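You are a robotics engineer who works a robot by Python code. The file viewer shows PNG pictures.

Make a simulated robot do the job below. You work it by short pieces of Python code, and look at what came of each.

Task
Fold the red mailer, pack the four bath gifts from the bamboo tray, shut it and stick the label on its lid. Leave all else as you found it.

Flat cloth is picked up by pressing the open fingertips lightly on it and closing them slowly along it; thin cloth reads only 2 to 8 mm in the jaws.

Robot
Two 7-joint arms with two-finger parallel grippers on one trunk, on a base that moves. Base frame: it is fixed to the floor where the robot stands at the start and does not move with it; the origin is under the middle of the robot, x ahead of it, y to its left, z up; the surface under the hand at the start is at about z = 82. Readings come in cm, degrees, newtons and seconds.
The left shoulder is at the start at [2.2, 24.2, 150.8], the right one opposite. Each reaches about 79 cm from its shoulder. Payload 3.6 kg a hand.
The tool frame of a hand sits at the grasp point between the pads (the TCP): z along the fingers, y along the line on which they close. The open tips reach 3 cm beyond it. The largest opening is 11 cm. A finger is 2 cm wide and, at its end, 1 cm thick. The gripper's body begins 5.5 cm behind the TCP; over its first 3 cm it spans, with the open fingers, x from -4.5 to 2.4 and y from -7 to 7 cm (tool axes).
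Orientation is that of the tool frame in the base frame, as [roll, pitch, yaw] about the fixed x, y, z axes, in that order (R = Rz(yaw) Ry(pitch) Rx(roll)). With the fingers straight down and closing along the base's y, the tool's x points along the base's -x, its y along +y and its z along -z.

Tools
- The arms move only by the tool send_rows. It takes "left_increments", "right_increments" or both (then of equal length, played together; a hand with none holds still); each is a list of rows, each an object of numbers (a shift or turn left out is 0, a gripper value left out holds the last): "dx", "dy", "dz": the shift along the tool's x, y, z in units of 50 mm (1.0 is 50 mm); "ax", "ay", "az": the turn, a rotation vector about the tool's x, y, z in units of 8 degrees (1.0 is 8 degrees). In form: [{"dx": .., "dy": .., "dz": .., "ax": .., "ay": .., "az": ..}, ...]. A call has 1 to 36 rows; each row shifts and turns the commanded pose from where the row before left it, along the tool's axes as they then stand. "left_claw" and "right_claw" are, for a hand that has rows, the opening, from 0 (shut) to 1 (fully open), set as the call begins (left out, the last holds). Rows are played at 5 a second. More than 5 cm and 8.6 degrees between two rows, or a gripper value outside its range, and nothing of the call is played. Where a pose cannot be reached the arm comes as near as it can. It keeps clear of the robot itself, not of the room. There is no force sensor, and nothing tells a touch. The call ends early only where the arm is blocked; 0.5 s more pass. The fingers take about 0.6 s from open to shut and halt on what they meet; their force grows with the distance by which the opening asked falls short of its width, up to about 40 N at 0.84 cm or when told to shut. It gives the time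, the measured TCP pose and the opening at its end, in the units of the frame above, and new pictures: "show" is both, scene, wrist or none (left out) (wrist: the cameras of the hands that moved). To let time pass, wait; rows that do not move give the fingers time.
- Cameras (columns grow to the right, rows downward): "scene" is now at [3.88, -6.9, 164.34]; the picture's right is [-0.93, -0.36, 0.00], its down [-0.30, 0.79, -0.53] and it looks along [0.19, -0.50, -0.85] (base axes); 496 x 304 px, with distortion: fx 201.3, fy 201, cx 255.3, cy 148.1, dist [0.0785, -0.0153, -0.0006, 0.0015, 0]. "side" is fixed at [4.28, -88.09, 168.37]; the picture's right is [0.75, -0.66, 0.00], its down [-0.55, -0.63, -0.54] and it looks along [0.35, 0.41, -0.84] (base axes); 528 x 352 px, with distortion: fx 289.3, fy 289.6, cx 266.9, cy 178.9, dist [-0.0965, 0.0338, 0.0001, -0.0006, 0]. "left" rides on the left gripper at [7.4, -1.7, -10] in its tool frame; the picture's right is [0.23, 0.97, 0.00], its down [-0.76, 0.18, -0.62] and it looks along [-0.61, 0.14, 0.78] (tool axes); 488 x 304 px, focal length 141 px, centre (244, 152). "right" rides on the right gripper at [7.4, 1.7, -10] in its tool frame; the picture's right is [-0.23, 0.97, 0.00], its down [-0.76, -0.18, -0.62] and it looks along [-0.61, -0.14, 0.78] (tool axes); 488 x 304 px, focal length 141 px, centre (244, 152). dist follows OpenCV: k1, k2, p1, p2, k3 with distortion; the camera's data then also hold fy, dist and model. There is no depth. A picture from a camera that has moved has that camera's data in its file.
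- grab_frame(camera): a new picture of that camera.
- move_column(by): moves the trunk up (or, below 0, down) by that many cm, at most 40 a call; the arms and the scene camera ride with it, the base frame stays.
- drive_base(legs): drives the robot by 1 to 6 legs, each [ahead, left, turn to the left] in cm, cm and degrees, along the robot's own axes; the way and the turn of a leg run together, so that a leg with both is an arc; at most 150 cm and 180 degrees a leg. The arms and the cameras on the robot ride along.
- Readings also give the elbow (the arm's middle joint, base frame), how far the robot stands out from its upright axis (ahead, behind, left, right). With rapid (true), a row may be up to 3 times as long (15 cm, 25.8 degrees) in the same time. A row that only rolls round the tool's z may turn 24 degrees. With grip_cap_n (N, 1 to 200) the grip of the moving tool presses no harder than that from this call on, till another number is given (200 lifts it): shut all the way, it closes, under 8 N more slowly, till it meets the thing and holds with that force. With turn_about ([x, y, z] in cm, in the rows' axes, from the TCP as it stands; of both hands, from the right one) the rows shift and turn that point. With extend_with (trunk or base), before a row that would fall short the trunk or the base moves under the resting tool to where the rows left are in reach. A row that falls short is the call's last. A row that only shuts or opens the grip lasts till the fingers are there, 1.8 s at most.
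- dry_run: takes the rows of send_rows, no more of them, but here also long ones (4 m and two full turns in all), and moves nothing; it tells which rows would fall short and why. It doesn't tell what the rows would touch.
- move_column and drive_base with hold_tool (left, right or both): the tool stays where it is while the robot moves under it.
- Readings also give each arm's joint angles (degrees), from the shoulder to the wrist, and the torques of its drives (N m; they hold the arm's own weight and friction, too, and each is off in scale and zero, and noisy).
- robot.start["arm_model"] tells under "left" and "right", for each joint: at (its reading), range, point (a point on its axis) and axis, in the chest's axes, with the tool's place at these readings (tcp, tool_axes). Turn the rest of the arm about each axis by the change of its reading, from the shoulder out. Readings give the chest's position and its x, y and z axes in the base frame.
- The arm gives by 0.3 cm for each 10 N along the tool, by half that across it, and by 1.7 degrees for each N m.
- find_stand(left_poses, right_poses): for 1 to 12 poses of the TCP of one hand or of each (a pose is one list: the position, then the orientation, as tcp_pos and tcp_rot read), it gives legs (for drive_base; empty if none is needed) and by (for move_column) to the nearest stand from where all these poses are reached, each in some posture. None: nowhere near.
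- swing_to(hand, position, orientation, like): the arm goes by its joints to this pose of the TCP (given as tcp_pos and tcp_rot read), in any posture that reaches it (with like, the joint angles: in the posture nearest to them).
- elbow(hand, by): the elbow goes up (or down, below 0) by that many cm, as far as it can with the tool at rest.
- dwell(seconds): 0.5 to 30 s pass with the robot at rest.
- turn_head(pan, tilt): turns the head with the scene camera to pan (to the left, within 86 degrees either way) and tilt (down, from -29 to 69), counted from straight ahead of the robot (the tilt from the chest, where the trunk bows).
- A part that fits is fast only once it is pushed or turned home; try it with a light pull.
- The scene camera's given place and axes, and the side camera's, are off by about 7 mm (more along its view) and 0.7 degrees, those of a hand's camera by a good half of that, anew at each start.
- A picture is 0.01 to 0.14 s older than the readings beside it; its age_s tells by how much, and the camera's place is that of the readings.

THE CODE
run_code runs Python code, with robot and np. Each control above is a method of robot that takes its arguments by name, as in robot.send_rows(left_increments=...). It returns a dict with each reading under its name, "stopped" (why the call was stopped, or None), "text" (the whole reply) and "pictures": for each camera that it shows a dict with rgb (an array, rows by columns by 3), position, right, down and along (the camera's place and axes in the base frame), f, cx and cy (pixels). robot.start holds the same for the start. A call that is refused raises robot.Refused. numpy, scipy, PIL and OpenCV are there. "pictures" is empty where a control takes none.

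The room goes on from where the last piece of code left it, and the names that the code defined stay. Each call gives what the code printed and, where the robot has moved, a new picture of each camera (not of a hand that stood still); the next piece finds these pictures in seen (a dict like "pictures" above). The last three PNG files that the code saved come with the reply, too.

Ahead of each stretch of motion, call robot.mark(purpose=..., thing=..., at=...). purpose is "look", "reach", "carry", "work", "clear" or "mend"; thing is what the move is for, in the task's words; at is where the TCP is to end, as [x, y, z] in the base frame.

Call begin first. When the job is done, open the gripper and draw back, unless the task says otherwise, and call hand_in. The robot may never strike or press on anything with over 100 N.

Request:
begin()

```text
The code runs in /workdir/runs/start0.
time_s: 0.0
left_tcp_pos: [28.36, -2.45, 101.96]
left_tcp_rot: [180.0, -0.1, 180.0]
left_gripper_width: 10.98
left_joint angles: [10.7, -4.2, -49.7, 86.3, 45.4, -118.7, 90.3]
left_joint torques: [6.83, -6.27, 1.0, 5.87, 0.15, 0.03, 0.01]
left_elbow: [9.32, 19.42, 120.82]
right_tcp_pos: [2.91, -59.73, 100.72]
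right_tcp_rot: [-180.0, 0.1, -180.0]
right_gripper_width: 11.0
right_joint angles: [-43.7, 25.7, 45.6, 88.0, 73.7, -87.3, -17.9]
right_joint torques: [-3.83, 7.93, 5.71, 3.27, 0.05, -0.03, -0.02]
right_elbow: [-15.09, -39.69, 129.62]
trunk travel left (down, up): [-62.1, 14.2]
robot x, y, heading: [0.24, -0.12, -0.0]
stands out: [33.7, 28.4, 30.3, 66.8]
chest position: [0.21, 0.03, 150.88]
chest axes: [[1.0, 0.0, -0.005], [0.0, 1.0, 0.0002], [0.005, -0.0002, 1.0]]
head pan, tilt: [-69.0, 57.8]
at 0 s; pictures: scene, right, left, side
```

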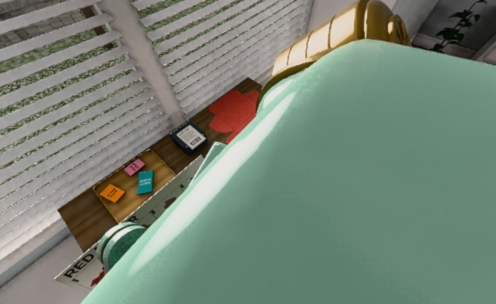

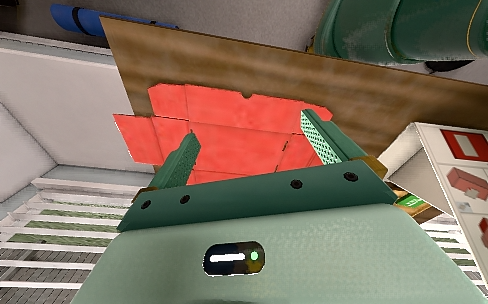

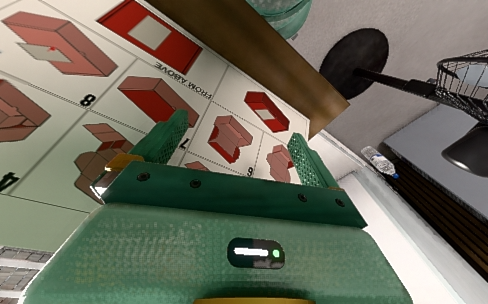

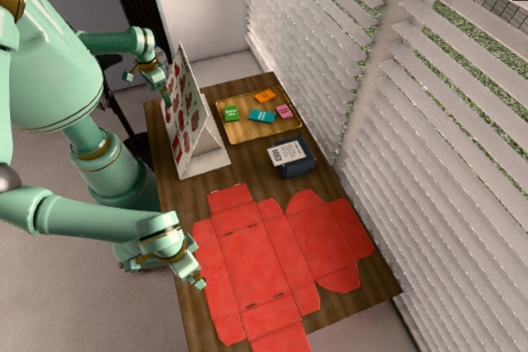

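```python
import numpy as np, cv2, json
from PIL import Image
S=robot.start
print(S.keys())
for k,v in S.items():
    if k not in('pictures','text'): print(k,v)
for k,p in S['pictures'].items():
    print(k,{a:b for a,b in p.items() if a!='rgb'})
def up(rgb,name,s=3,box=None):
    im=Image.fromarray(np.asarray(rgb).astype(np.uint8))
    if box: im=im.crop(box)
    im=im.resize((int(im.width*s),int(im.height*s)),Image.LANCZOS); im.save(name)
up(S['pictures']['side']['rgb'],'side.png',3)
up(S['pictures']['left']['rgb'],'left.png',3)
up(S['pictures']['scene']['rgb'],'scene.png',3)
print(dir(robot))
```

```text
dict_keys(['stopped', 'text', 'time_s', 'left_tcp_pos', 'left_tcp_rot', 'left_gripper_width', 'left_joint angles', 'left_joint torques', 'left_elbow', 'right_tcp_pos', 'right_tcp_rot', 'right_gripper_width', 'right_joint angles', 'right_joint torques', 'right_elbow', 'trunk travel left (down, up)', 'robot x, y, heading', 'stands out', 'chest position', 'chest axes', 'head pan, tilt', 'pictures', 'arm_model'])
stopped None
time_s 0.0
left_tcp_pos [28.36, -2.45, 101.96]
left_tcp_rot [180.0, -0.1, 180.0]
left_gripper_width 10.98
left_joint angles [10.7, -4.2, -49.7, 86.3, 45.4, -118.7, 90.3]
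left_joint torques [6.83, -6.27, 1.0, 5.87, 0.15, 0.03, 0.01]
left_elbow [9.32, 19.42, 120.82]
right_tcp_pos [2.91, -59.73, 100.72]
right_tcp_rot [-180.0, 0.1, -180.0]
right_gripper_width 11.0
right_joint angles [-43.7, 25.7, 45.6, 88.0, 73.7, -87.3, -17.9]
right_joint torques [-3.83, 7.93, 5.71, 3.27, 0.05, -0.03, -0.02]
right_elbow [-15.09, -39.69, 129.62]
trunk travel left (down, up) [-62.1, 14.2]
robot x, y, heading [0.24, -0.12, -0.0]
stands out [33.7, 28.4, 30.3, 66.8]
chest position [0.21, 0.03, 150.88]
chest axes [[1.0, 0.0, -0.005], [0.0, 1.0, 0.0002], [0.005, -0.0002, 1.0]]
head pan, tilt [-69.0, 57.8]
arm_model {'left': {'at': [10.7, -4.24, -49.67, 86.33, 45.39, -118.67, 90.33], 'range': [[-66.0, 170.0], [-23.0, 147.0], [-147.0, 147.0], [2.0, 144.0], [-164.0, 164.0], [-164.0, 164.0], [-172.0, 172.0]], 'point': [[1.99, 17.4, 0.02], [1.99, 24.21, 0.02], [3.72, 23.51, -9.15], [9.59, 19.68, -30.04], [15.87, 12.57, -31.89], [28.33, -2.38, -29.68], [28.36, -2.38, -35.18]], 'axis': [[0.0, -1.0, 0.0002], [0.9826, 0.0, 0.1857], [-0.1852, 0.0741, 0.9799], [-0.7579, -0.6454, -0.0945], [-0.636, 0.7634, -0.1127], [-0.8684, 0.0049, 0.4959], [-0.0049, 0.0, 1.0]], 'slides': [False, False, False, False, False, False, False], 'tcp': [28.42, -2.38, -48.68], 'tool_axes': [[-1.0, -0.0001, -0.0049], [-0.0001, 1.0, 0.0], [0.0049, 0.0, -1.0]]}, 'right': {'at': [-43.7, 25.71, 45.59, 87.98, 73.74, -87.34, -17.87], 'range': [[-66.0, 170.0], [-23.0, 147.0], [-147.0, 147.0], [2.0, 144.0], [-164.0, 164.0], [-164.0, 164.0], [-172.0, 172.0]], 'point': [[1.99, -17.33, 0.03], [1.99, -24.14, 0.03], [-3.84, -28.2, -6.07], [-15.33, -39.55, -21.05], [-10.79, -46.82, -25.52], [2.87, -59.72, -31.04], [2.89, -59.71, -36.54]], 'axis': [[0.0, -1.0, 0.0002], [-0.723, 0.0002, 0.6909], [-0.6225, -0.4339,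 -0.6513], [-0.3068, -0.6303, 0.7131], [0.6976, -0.6586, -0.282], [-0.2637, -0.8239, -0.5017], [0.0046, 0.0004, -1.0]], 'slides': [False, False, False, False, False, False, False], 'tcp': [2.96, -59.71, -50.04], 'tool_axes': [[-1.0, 0.0003, -0.0046], [0.0003, 1.0, 0.0004], [0.0046, 0.0004, -1.0]]}}
scene {'position': array([  3.88,  -6.9 , 164.34]), 'right': array([-0.9335, -0.3586,  0.    ]), 'down': array([-0.3034,  0.7898, -0.5331]), 'along': array([ 0.1912, -0.4976, -0.8461]), 'f': 201.3, 'cx': 255.3, 'cy': 148.1, 'fy': 201.0, 'dist': array([ 0.0785, -0.0153, -0.0006,  0.0015,  0.    ]), 'model': 'radial', 'age_s': 0.032}
right {'position': array([ -4.45, -58.09, 110.71]), 'right': array([0.2271, 0.9739, 0.0014]), 'down': array([ 0.7628, -0.1787,  0.6215]), 'along': array([ 0.6055, -0.1401, -0.7835]), 'f': 140.8, 'cx': 244.0, 'cy': 152.0, 'age_s': 0.018}
left {'position': array([ 20.92,  -4.21, 111.95]), 'right': array([-2.262e-01,  9.741e-01,  2.000e-04]), 'down': array([0.7616, 0.1768, 0.6235]), 'along': array([ 0.6074,  0.1412, -0.7818]), 'f': 140.8, 'cx': 244.0, 'cy': 152.0, 'age_s': 0.042}
side {'position': array([  4.28, -88.09, 168.37]), 'right': array([ 0.7531, -0.6579,  0.    ]), 'down': array([-0.5546, -0.6349, -0.538 ]), 'along': array([ 0.3539,  0.4052, -0.843 ]), 'f': 289.3, 'cx': 266.9, 'cy': 178.9, 'fy': 289.6, 'dist': array([-0.0965,  0.0338,  0.0001, -0.0006,  0.    ]), 'model': 'radial', 'age_s': 0.035}
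['Refused', '__class__', '__delattr__', '__dict__', '__dir__', '__doc__', '__eq__', '__firstlineno__', '__format__', '__ge__', '__getattr__', '__getattribute__', '__getstate__', '__gt__', '__hash__', '__init__', '__init_subclass__', '__le__', '__lt__', '__module__', '__ne__', '__new__', '__reduce__', '__reduce_ex__', '__repr__', '__setattr__', '__sizeof__', '__static_attributes__', '__str__', '__subclasshook__', '__weakref__', '_answer', '_n', 'start']
at 0 s; pictures: side.png, left.png, scene.png
```

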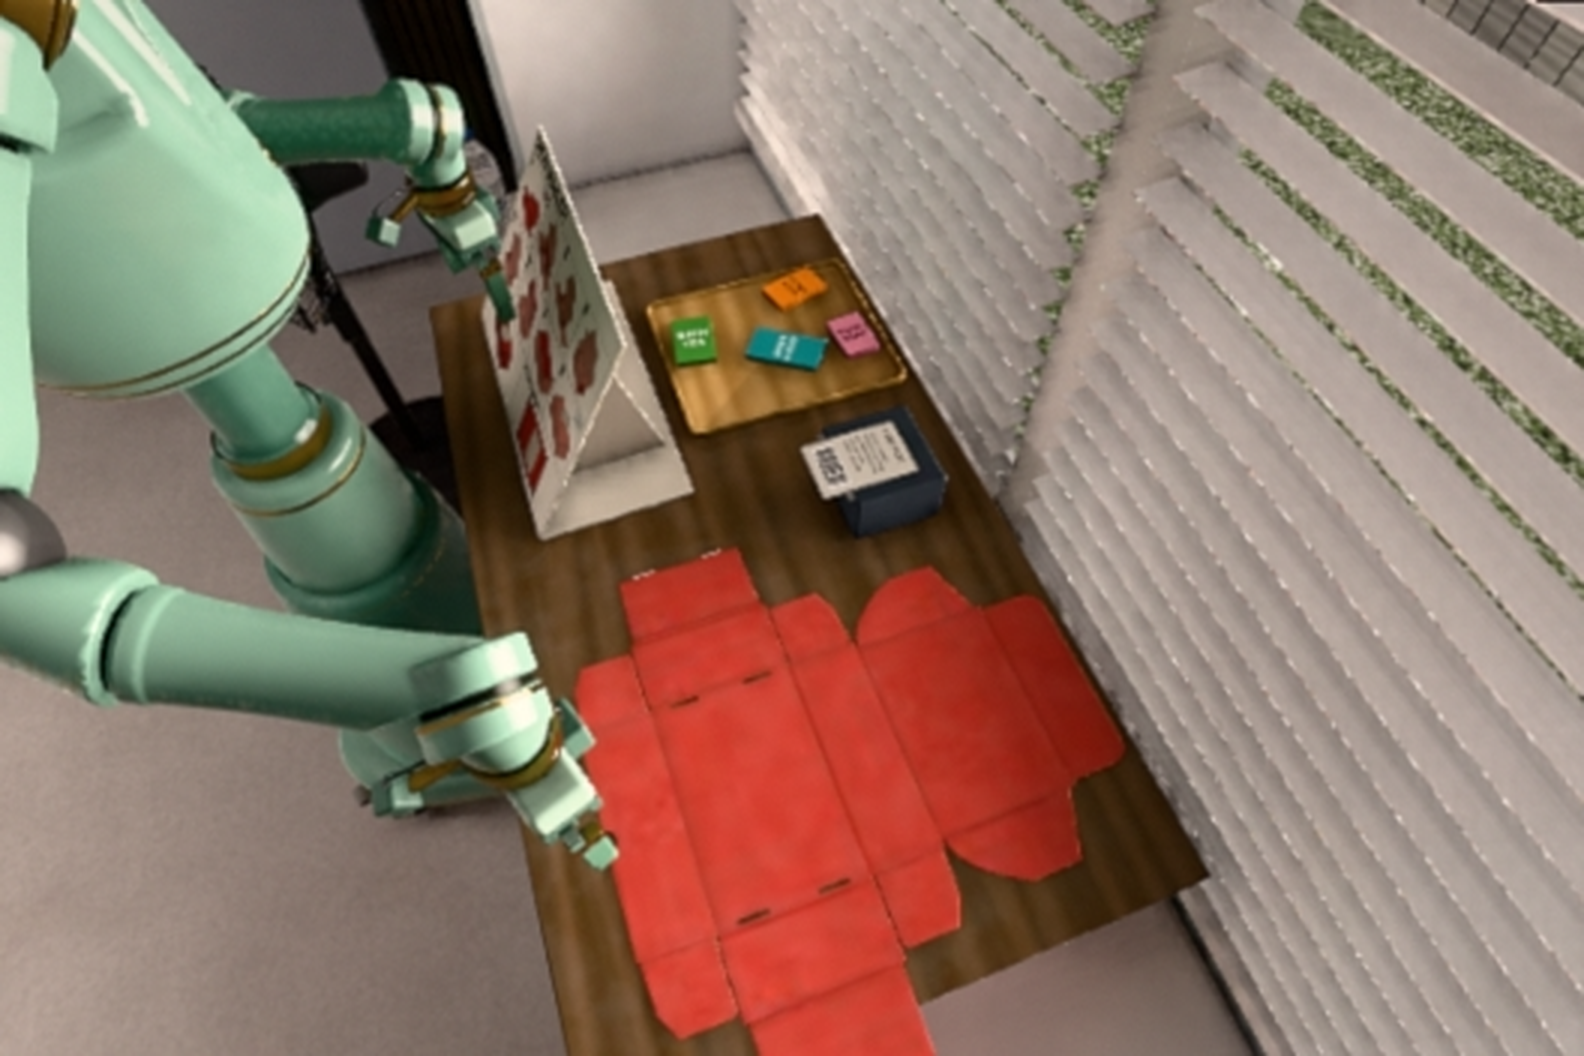

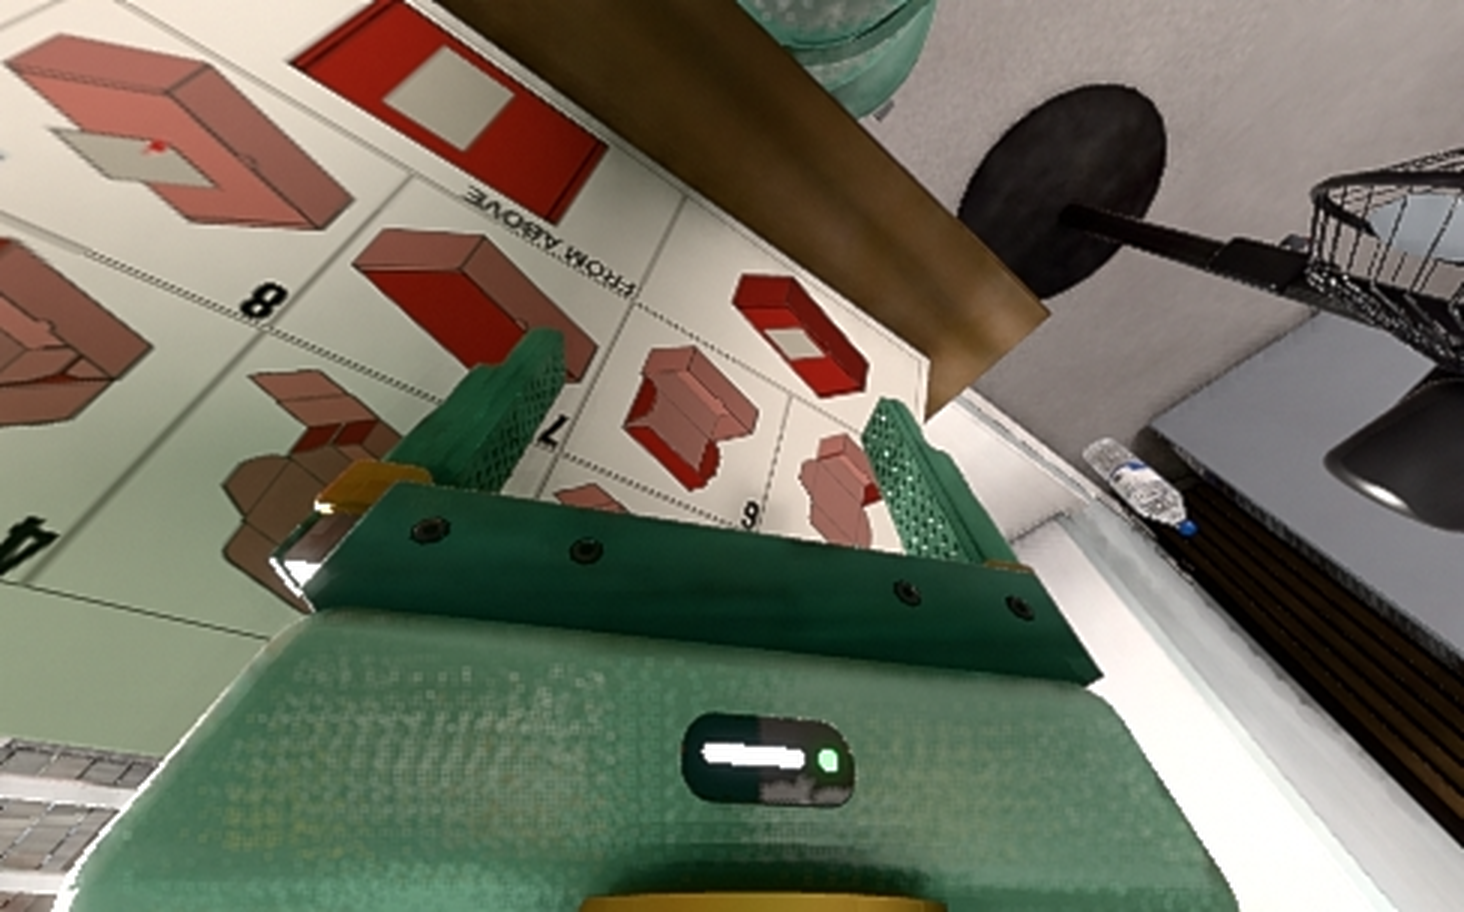

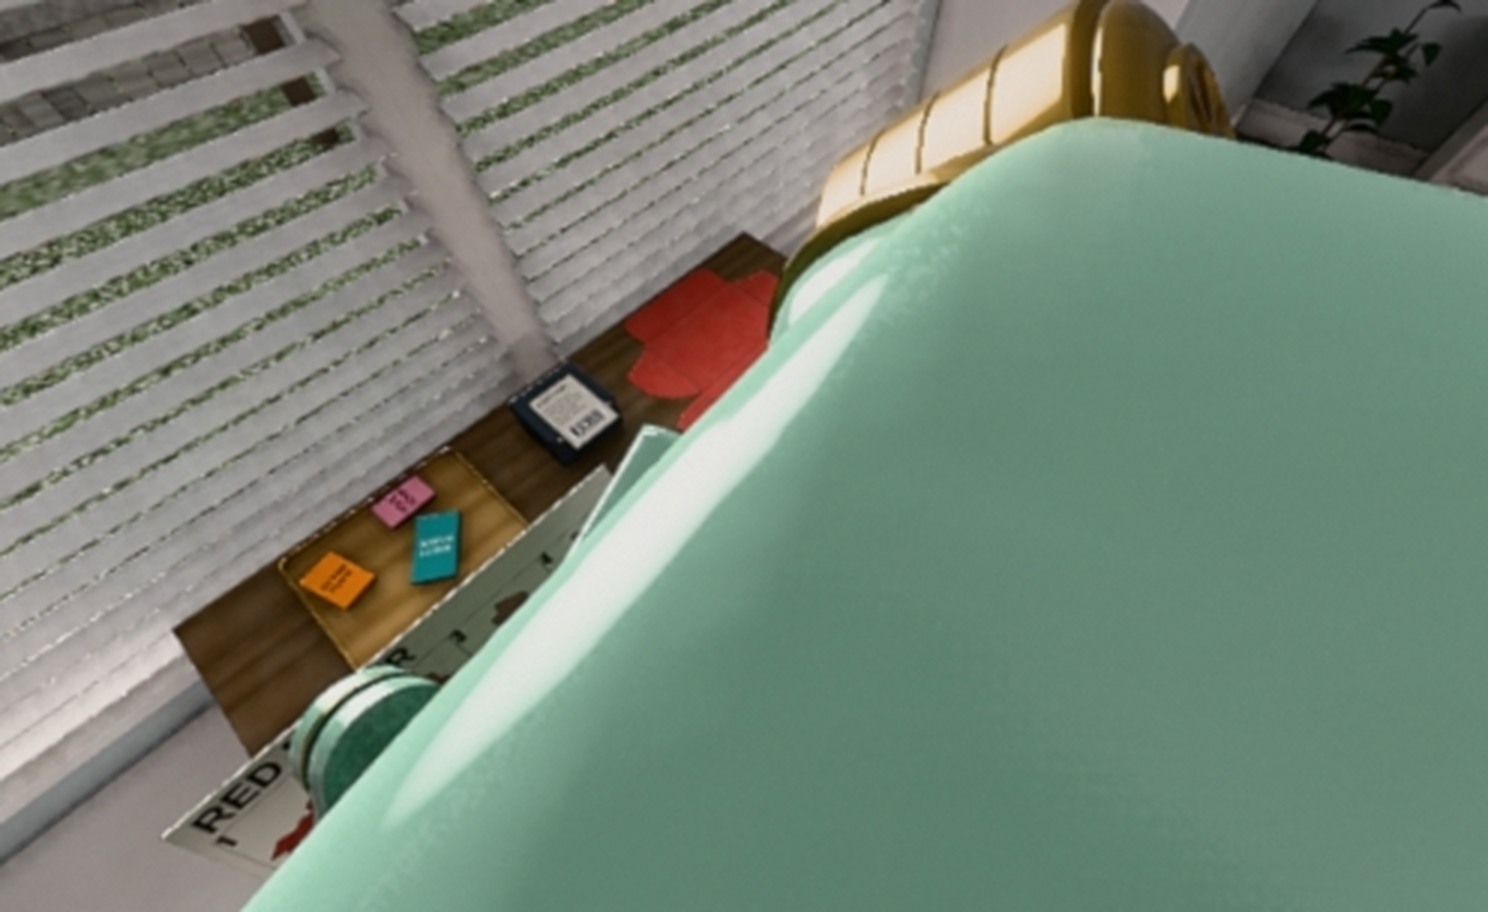

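```python
def K_of(p):
    return np.array([[p['f'],0,p['cx']],[0,p.get('fy',p['f']),p['cy']],[0,0,1.]]), np.array(p.get('dist',np.zeros(5)),float)
def Rc(p): return np.array([p['right'],p['down'],p['along']],float)  # world->cam
def ray(p,uv):
    K,d=K_of(p); uv=np.array(uv,float).reshape(-1,1,2)
    n=cv2.undistortPointsIter(uv,K,d,None,None,(cv2.TERM_CRITERIA_COUNT|cv2.TERM_CRITERIA_EPS,50,1e-9)).reshape(-1,2)
    r=np.c_[n,np.ones(len(n))]@Rc(p); return r/np.linalg.norm(r,axis=1,keepdims=True)
def bp(p,uv,z):
    r=ray(p,uv); o=np.array(p['position'],float); t=(z-o[2])/r[:,2]; return o+r*t[:,None]
def proj(p,P):
    P=np.array(P,float).reshape(-1,3); c=(P-np.array(p['position']))@Rc(p).T
    K,d=K_of(p); x=c[:,0]/c[:,2]; y=c[:,1]/c[:,2]; r2=x*x+y*y
    k=1+d[0]*r2+d[1]*r2**2+d[4]*r2**3
    xd=x*k+2*d[2]*x*y+d[3]*(r2+2*x*x); yd=y*k+d[2]*(r2+2*y*y)+2*d[3]*x*y
    uv=np.c_[K[0,0]*xd+K[0,2],K[1,1]*yd+K[1,2]]; uv[c[:,2]<=0.1]=-9999
    return uv
def tri(obs):
    A=np.zeros((3,3));b=np.zeros(3)
    for p,uv in obs:
        r=ray(p,uv)[0];M=np.eye(3)-np.outer(r,r);A+=M;b+=M@np.array(p['position'])
    X=np.linalg.solve(A,b); return X,[np.round(proj(p,X)[0]-uv,1) for p,uv in obs]
def ortho(p,o,ex,ey,ur,vr,s=10,grid=5,name=None):
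    # picture with ex to the right, ey upward
    u=np.arange(ur[0],ur[1],1/s); v=np.arange(vr[1],vr[0],-1/s)
    U,V=np.meshgrid(u,v); P=np.array(o)+U[...,None]*np.array(ex)+V[...,None]*np.array(ey)
    uv=proj(p,P.reshape(-1,3)).reshape(*U.shape,2).astype(np.float32)
    im=cv2.remap(np.asarray(p['rgb']).astype(np.uint8),uv[...,0],uv[...,1],cv2.INTER_CUBIC)
    if grid:
        ov=im.copy()
        for a in np.arange(np.ceil(ur[0]/grid)*grid,ur[1],grid):
            x=int(round((a-ur[0])*s)); cv2.line(ov,(x,0),(x,im.shape[0]),(255,255,0),1)
        for a in np.arange(np.ceil(vr[0]/grid)*grid,vr[1],grid):
            y=int(round((vr[1]-a)*s)); cv2.line(ov,(0,y),(im.shape[1],y),(255,255,0),1)
        im=cv2.addWeighted(im,.75,ov,.25,0)
        for a in np.arange(np.ceil(ur[0]/grid)*grid,ur[1],grid):
            x=int(round((a-ur[0])*s)); cv2.putText(im,'%g'%a,(x+2,12),0,.4,(0,255,255),1)
        for a in np.arange(np.ceil(vr[0]/grid)*grid,vr[1],grid):
            y=int(round((vr[1]-a)*s)); cv2.putText(im,'%g'%a,(2,y-2),0,.4,(0,255,255),1)
    if name: Image.fromarray(im).save(name)
    return im
P0=S['pictures']
np.set_printoptions(precision=2,suppress=True,linewidth=160)
for nm,uv in dict(farleft=(818/3,214/3),nearleft=(431/3,309/3),farright=(1208/3,877/3),near=(565/3,1050/3),rightedge=(925/3,1003/3)).items():
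    print(nm,bp(P0['side'],np.array(uv)-1/3,82))
print(tri([(P0['side'],np.array([818,214])/3-1/3),(P0['scene'],np.array([174,629])/3-1/3)]))
print(tri([(P0['side'],np.array([1208,877])/3-1/3),(P0['scene'],np.array([745,232])/3-1/3)]))
print(tri([(P0['side'],np.array([431,309])/3-1/3),(P0['left'],np.array([1049,313])/3-1/3)]))
print('card top L',tri([(P0['side'],np.array([541,126])/3-1/3),(P0['scene'],np.array([164,834])/3-1/3)]))
print('card top R',tri([(P0['side'],np.array([625,345])/3-1/3),(P0['scene'],np.array([606,464])/3-1/3)]))
ortho(P0['side'],[0,0,82],[0,-1,0],[1,0,0],(-40,110),(-30,100),8,10,'o1.png');
```

```text
farleft [[82.26 -2.73 82.  ]]
nearleft [[25.84 18.76 82.  ]]
farright [[  44.58 -101.95   82.  ]]
near [[-10.34 -73.15  82.  ]]
rightedge [[ 16.3  -91.18  82.  ]]
(array([83.64, -1.67, 81.38]), [array([ 0.6, -1.1]), array([1.9, 0.6])])
(array([  44.97, -101.98,   81.86]), [array([ 0.7, -0.7]), array([0.4, 0.3])])
(array([26.81, 22.98, 78.58]), [array([ 0.2, -0.1]), array([ 0.3, -0.4])])
card top L (array([ 45.79,   8.17, 107.85]), [array([ 0.8, -1.3]), array([3. , 0.6])])
card top R (array([ 31.41, -31.37, 108.42]), [array([ 0.6, -0.7]), array([0.8, 0.4])])
at 0 s; pictures: o1.png
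```

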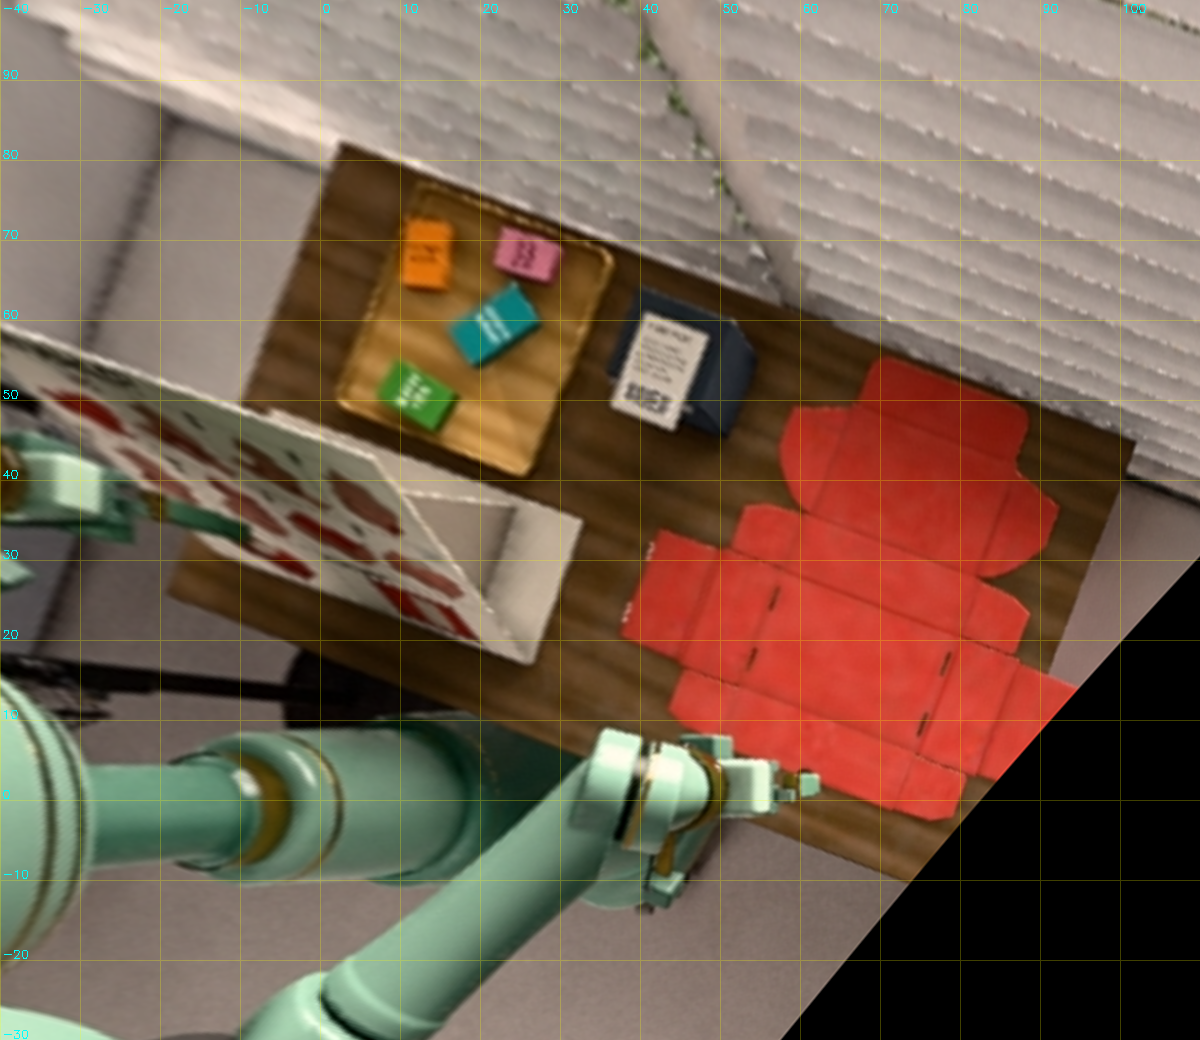

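```python
br=bp(P0['side'],np.array([541,540])/3-1/3,82)[0]; print(br)
tr=np.array([31.41,-31.37,108.42]); tl=np.array([45.79,8.17,107.85]); tl[2]=tr[2]=108.1
ex=(tr-tl);W=np.linalg.norm(ex);ex/=W
ey=tr-br; ey-=ex*(ey@ex); H=np.linalg.norm(ey); ey/=H
print(W,H,ex,ey)
o=br-ex*W
fr={}
for c in ['left','side','right','scene']:
    fr[c]=[robot.grab_frame(camera=c) for i in range(1)]
print(fr['left'][0].keys())
ortho(P0['left'],o,ex,ey,(-3,W+3),(-3,H+3),28,0,'c1.png');
ortho(P0['side'],o,ex,ey,(-3,W+3),(-3,H+3),28,0,'c2.png');
ortho(P0['right'],o,ex,ey,(-3,W+3),(-3,H+3),28,0,'c3.png');
```

```text
[ 17.   -26.44  82.  ]
42.07369724661715 30.21602813272603 [-0.34 -0.94  0.  ] [ 0.47 -0.17  0.86]
dict_keys(['stopped', 'text', 'taken', 'pictures'])
at 0 s; pictures: c1.png, c2.png, c3.png
```

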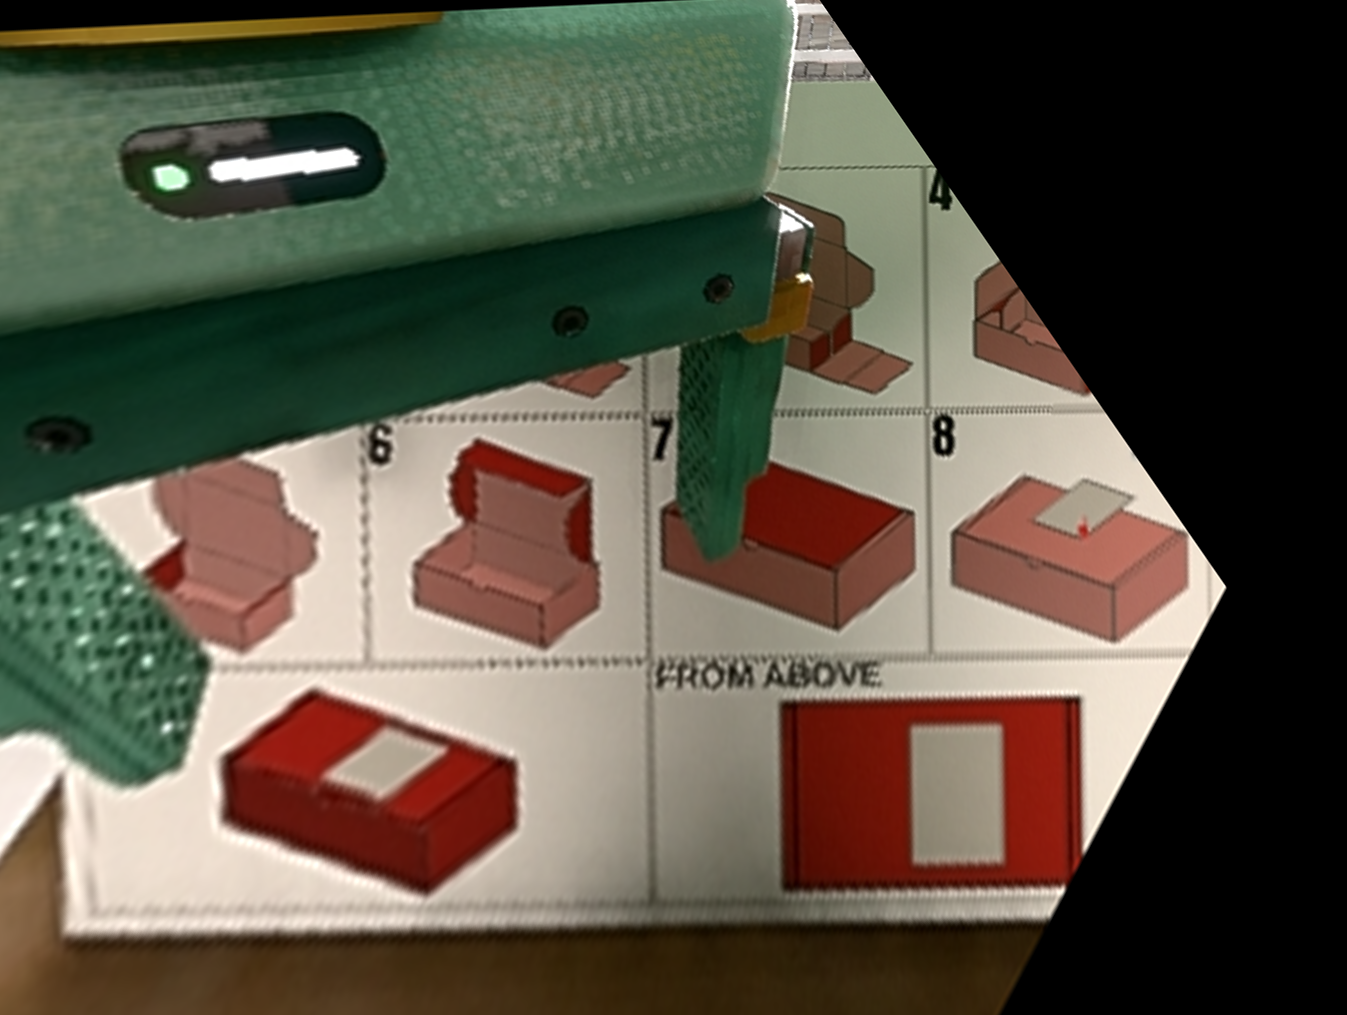

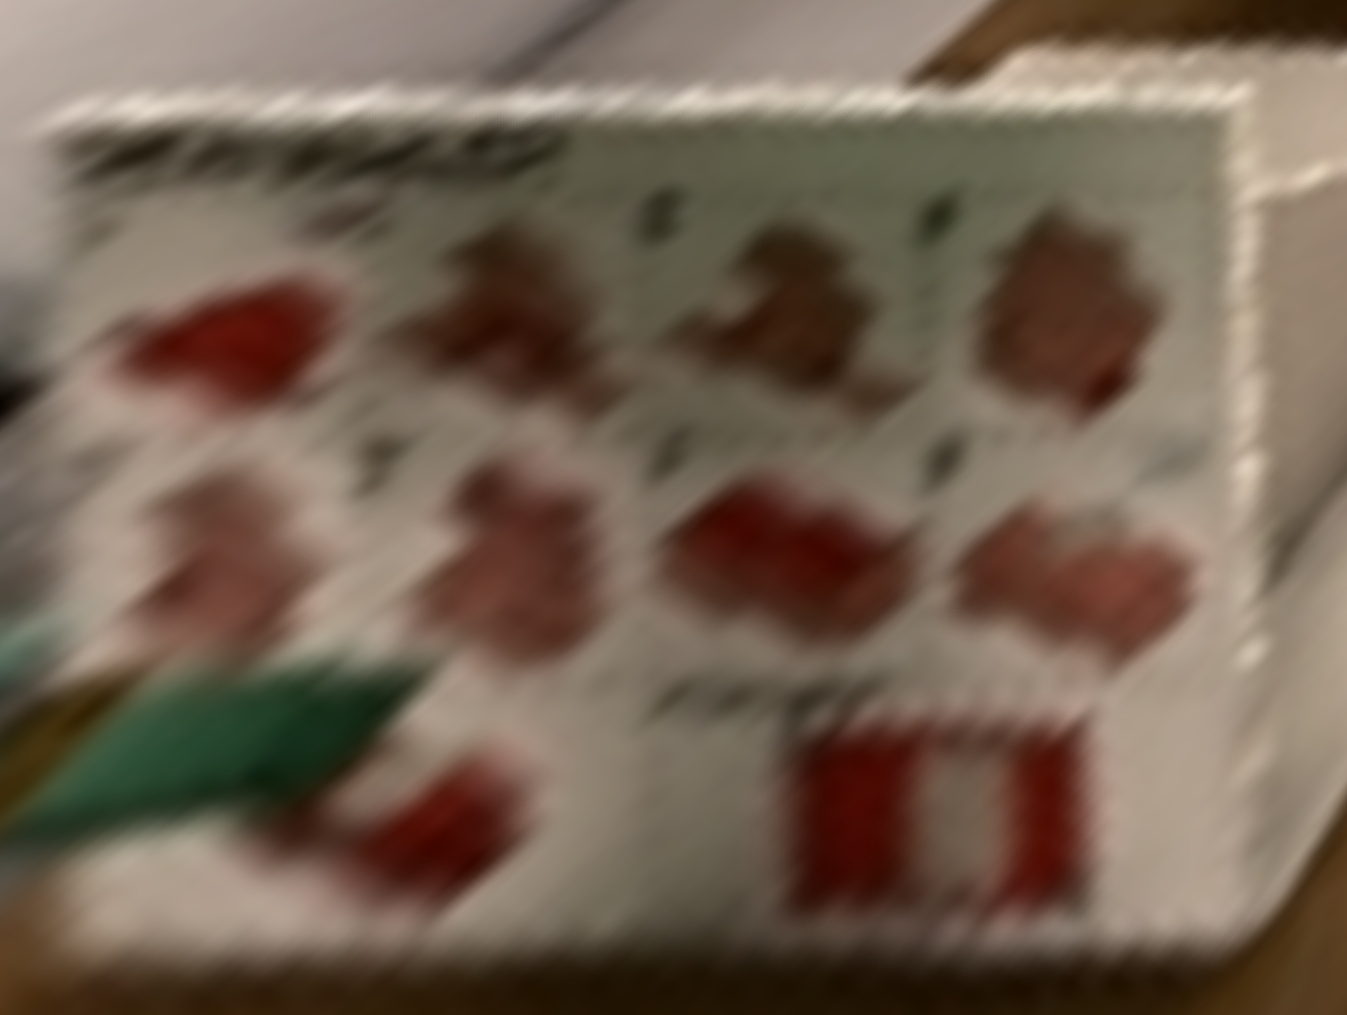

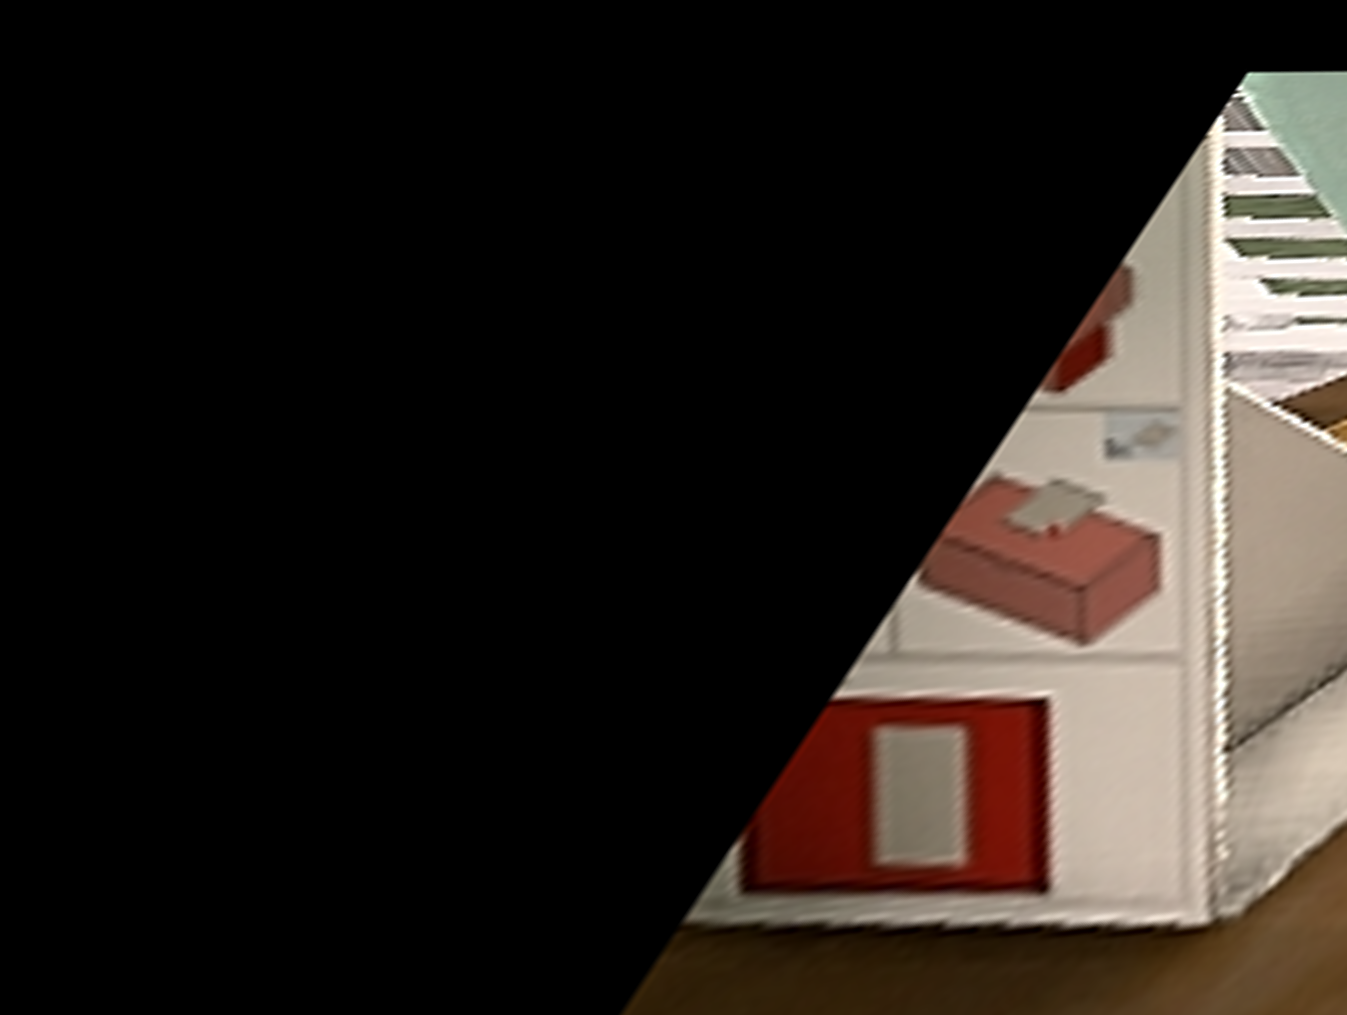

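```python
th=np.radians(-21.0)
eV=np.array([np.cos(th),np.sin(th),0]); eU=np.array([np.sin(th),-np.cos(th),0]); eZ=np.array([0,0,1.])
O=np.array([17.7,-66,82.2])
ortho(P0['side'],O,eU,eV,(-35,35),(-22,42),20,5,'o1.png');
ortho(P0['right'],O,eU,eV,(-35,35),(-22,42),20,5,'o2.png');
up(P0['side']['rgb'],'s.png',7,(180,170,390,352))
```

```text
at 0 s; pictures: o1.png, o2.png, s.png
```

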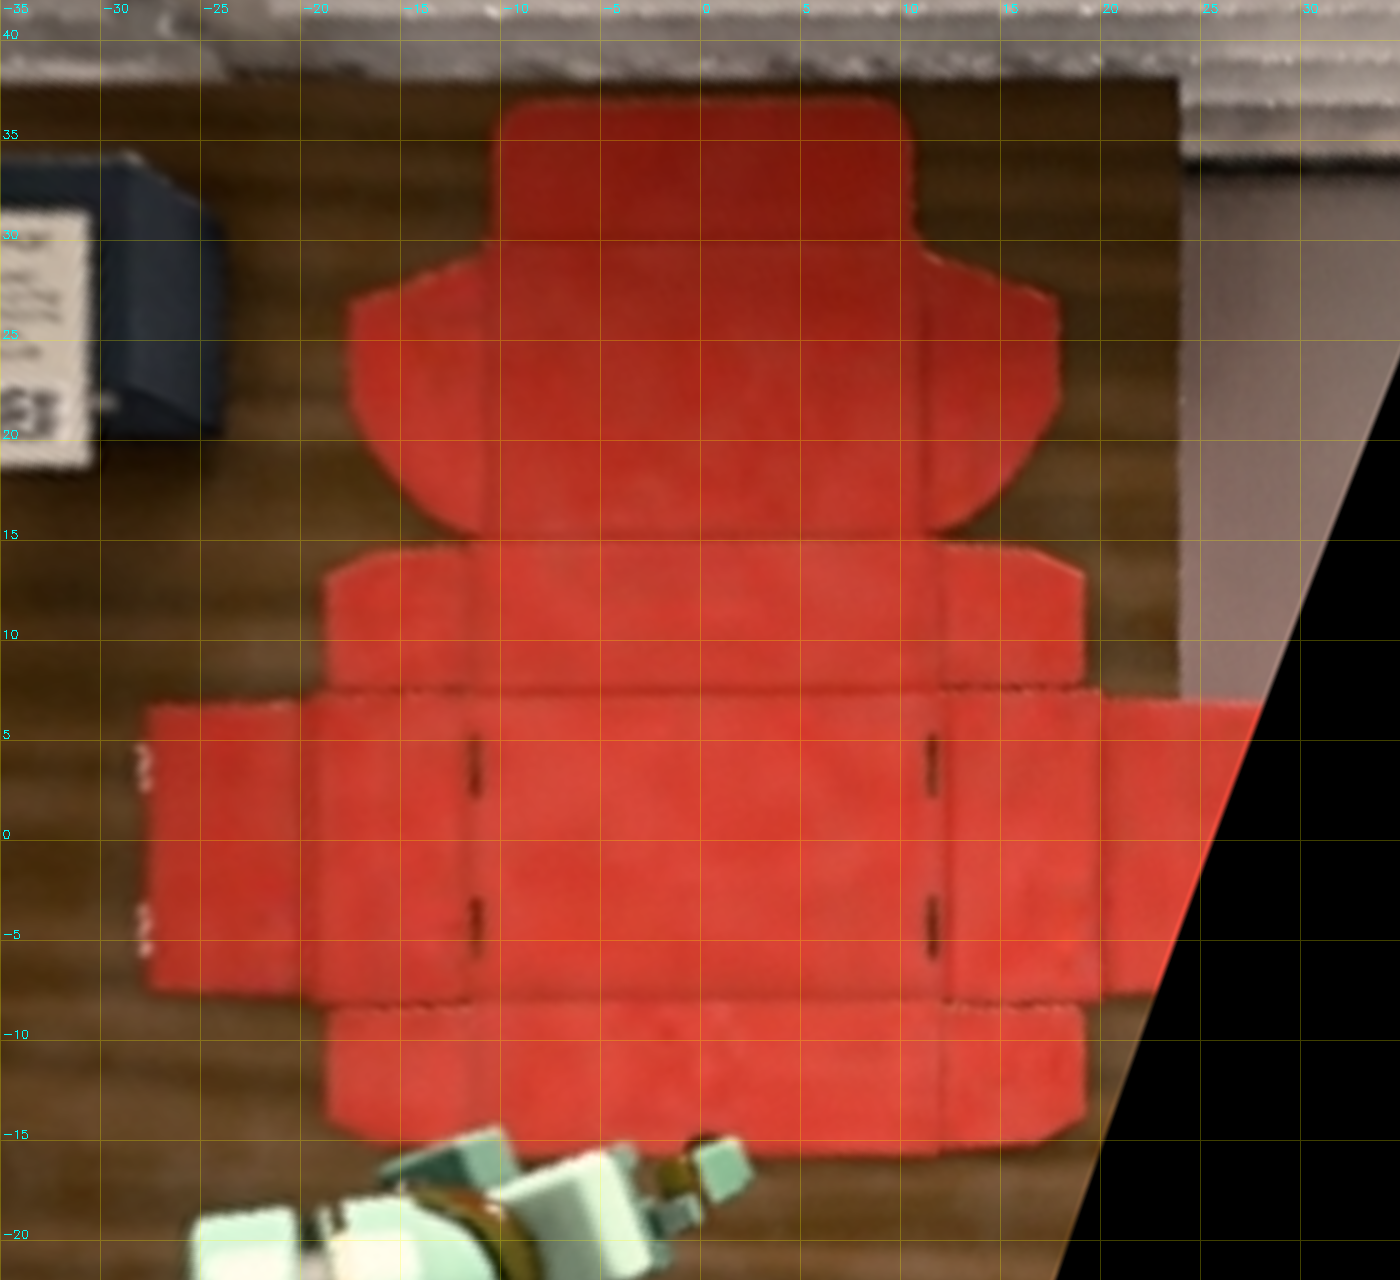

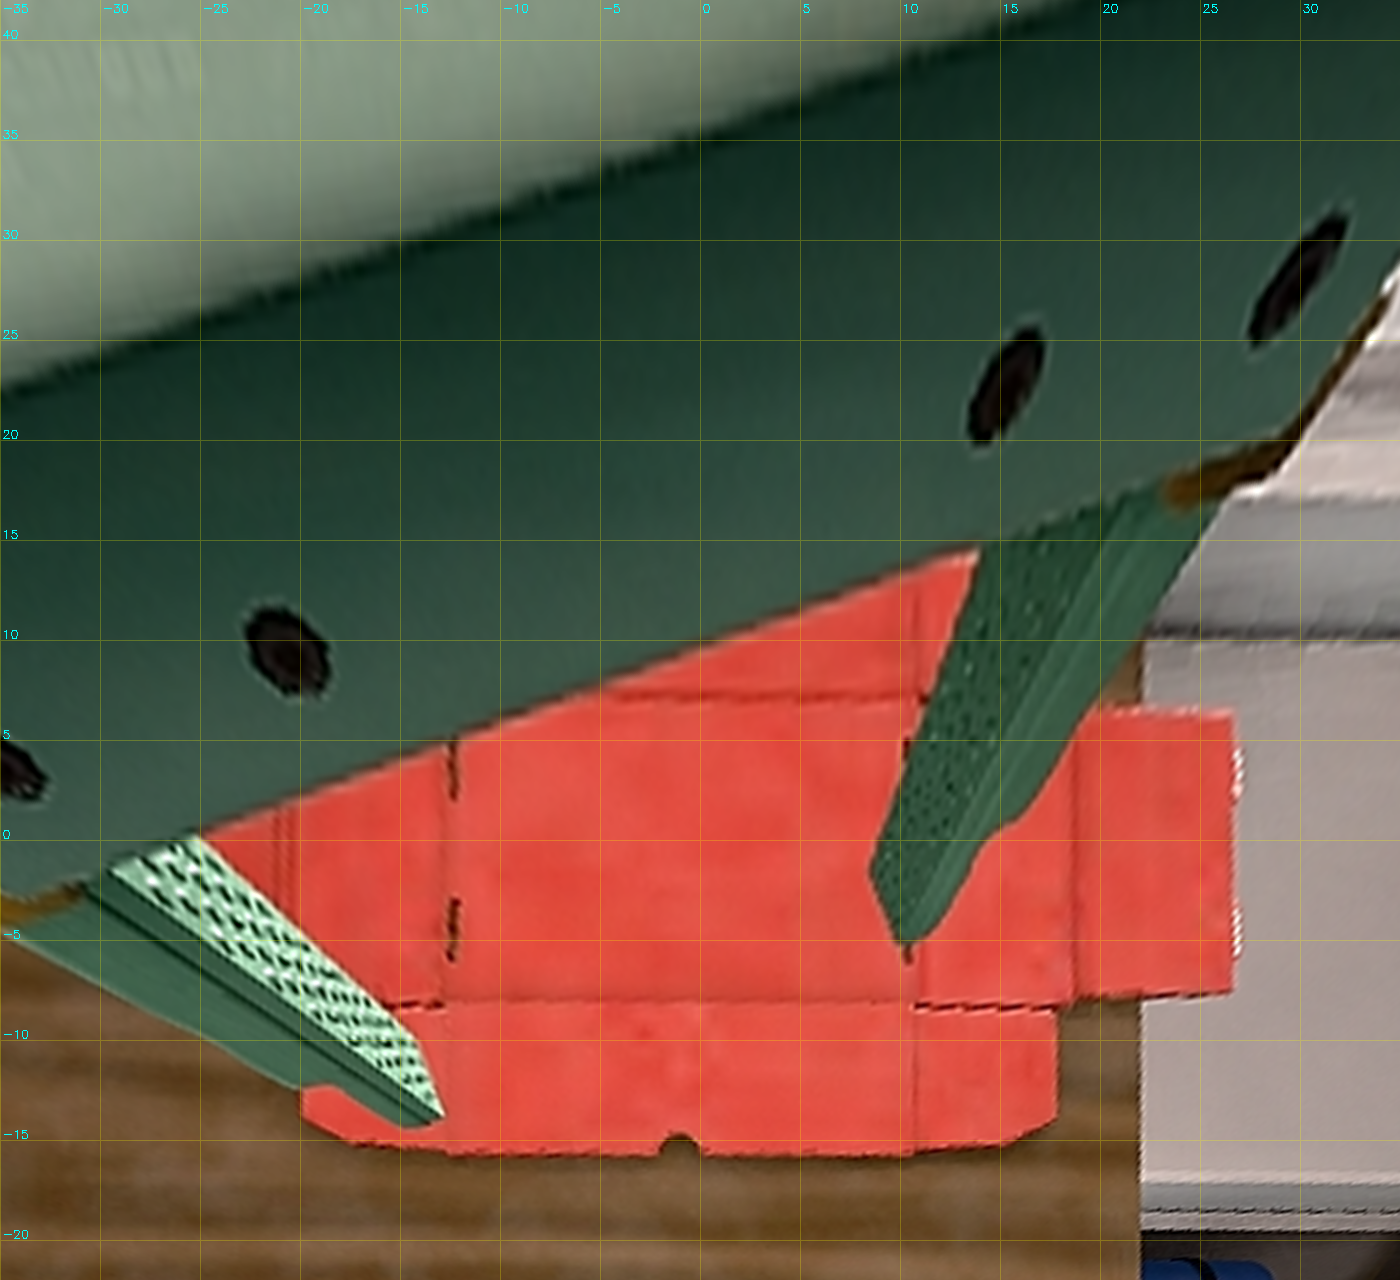

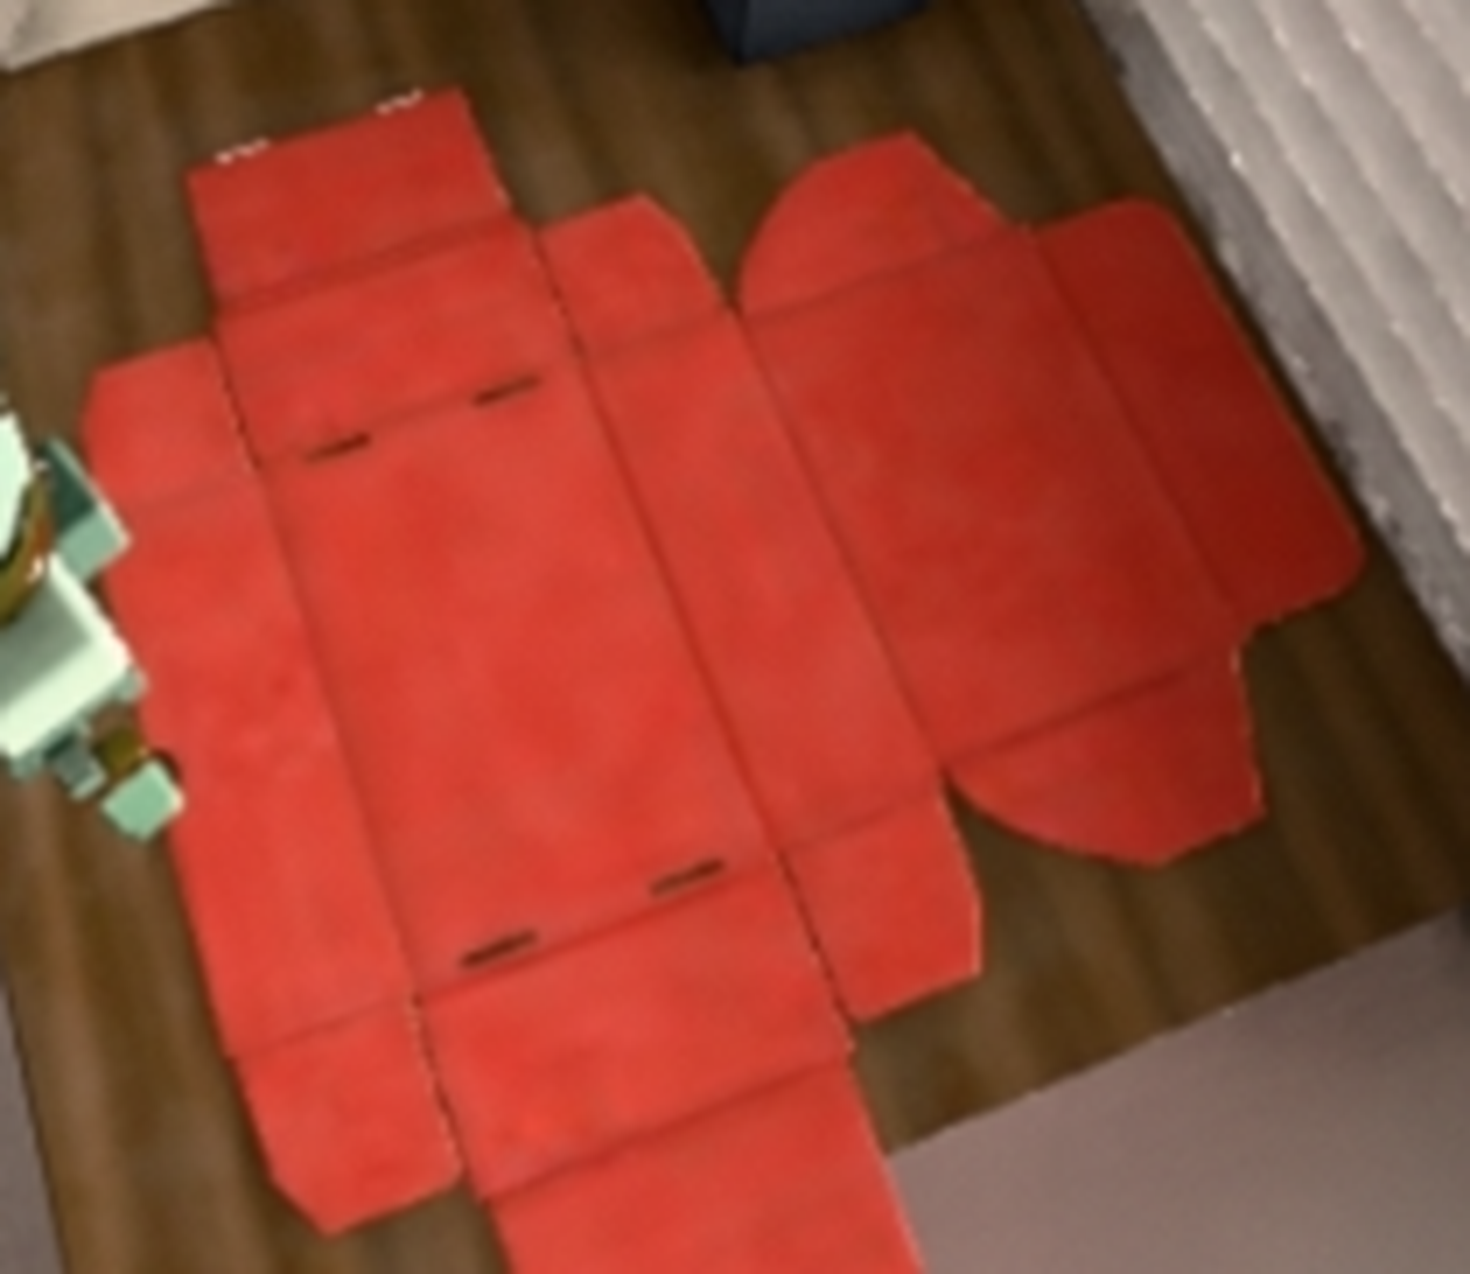

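```python
import time
O=np.array([17.7,-66,82.0])
def T(P): 
    P=np.array(P,float)-O; return np.stack([P@eU,P@eV,P@eZ],-1)
def B(p):
    p=np.array(p,float); return O+p[...,0:1]*eU+p[...,1:2]*eV+p[...,2:3]*eZ
print('robot',T([0,0,82]),'card',T(tr),T(tl),T(br))
ortho(P0['side'],O+[0,0,2],eU,eV,(-95,-15),(-28,45),16,5,'o1.png');
up(P0['right']['rgb'],'right.png',3)
ortho(P0['side'],[17.7,-66,10],eU,eV,(-130,40),(-100,45),7,10,'o2.png');
```

```text
robot [-55.27 -40.18   0.  ] card [-37.24   0.39  26.1 ] [-79.31  -0.36  26.1 ] [-36.68 -14.83   0.  ]
at 0 s; pictures: o1.png, right.png, o2.png
```

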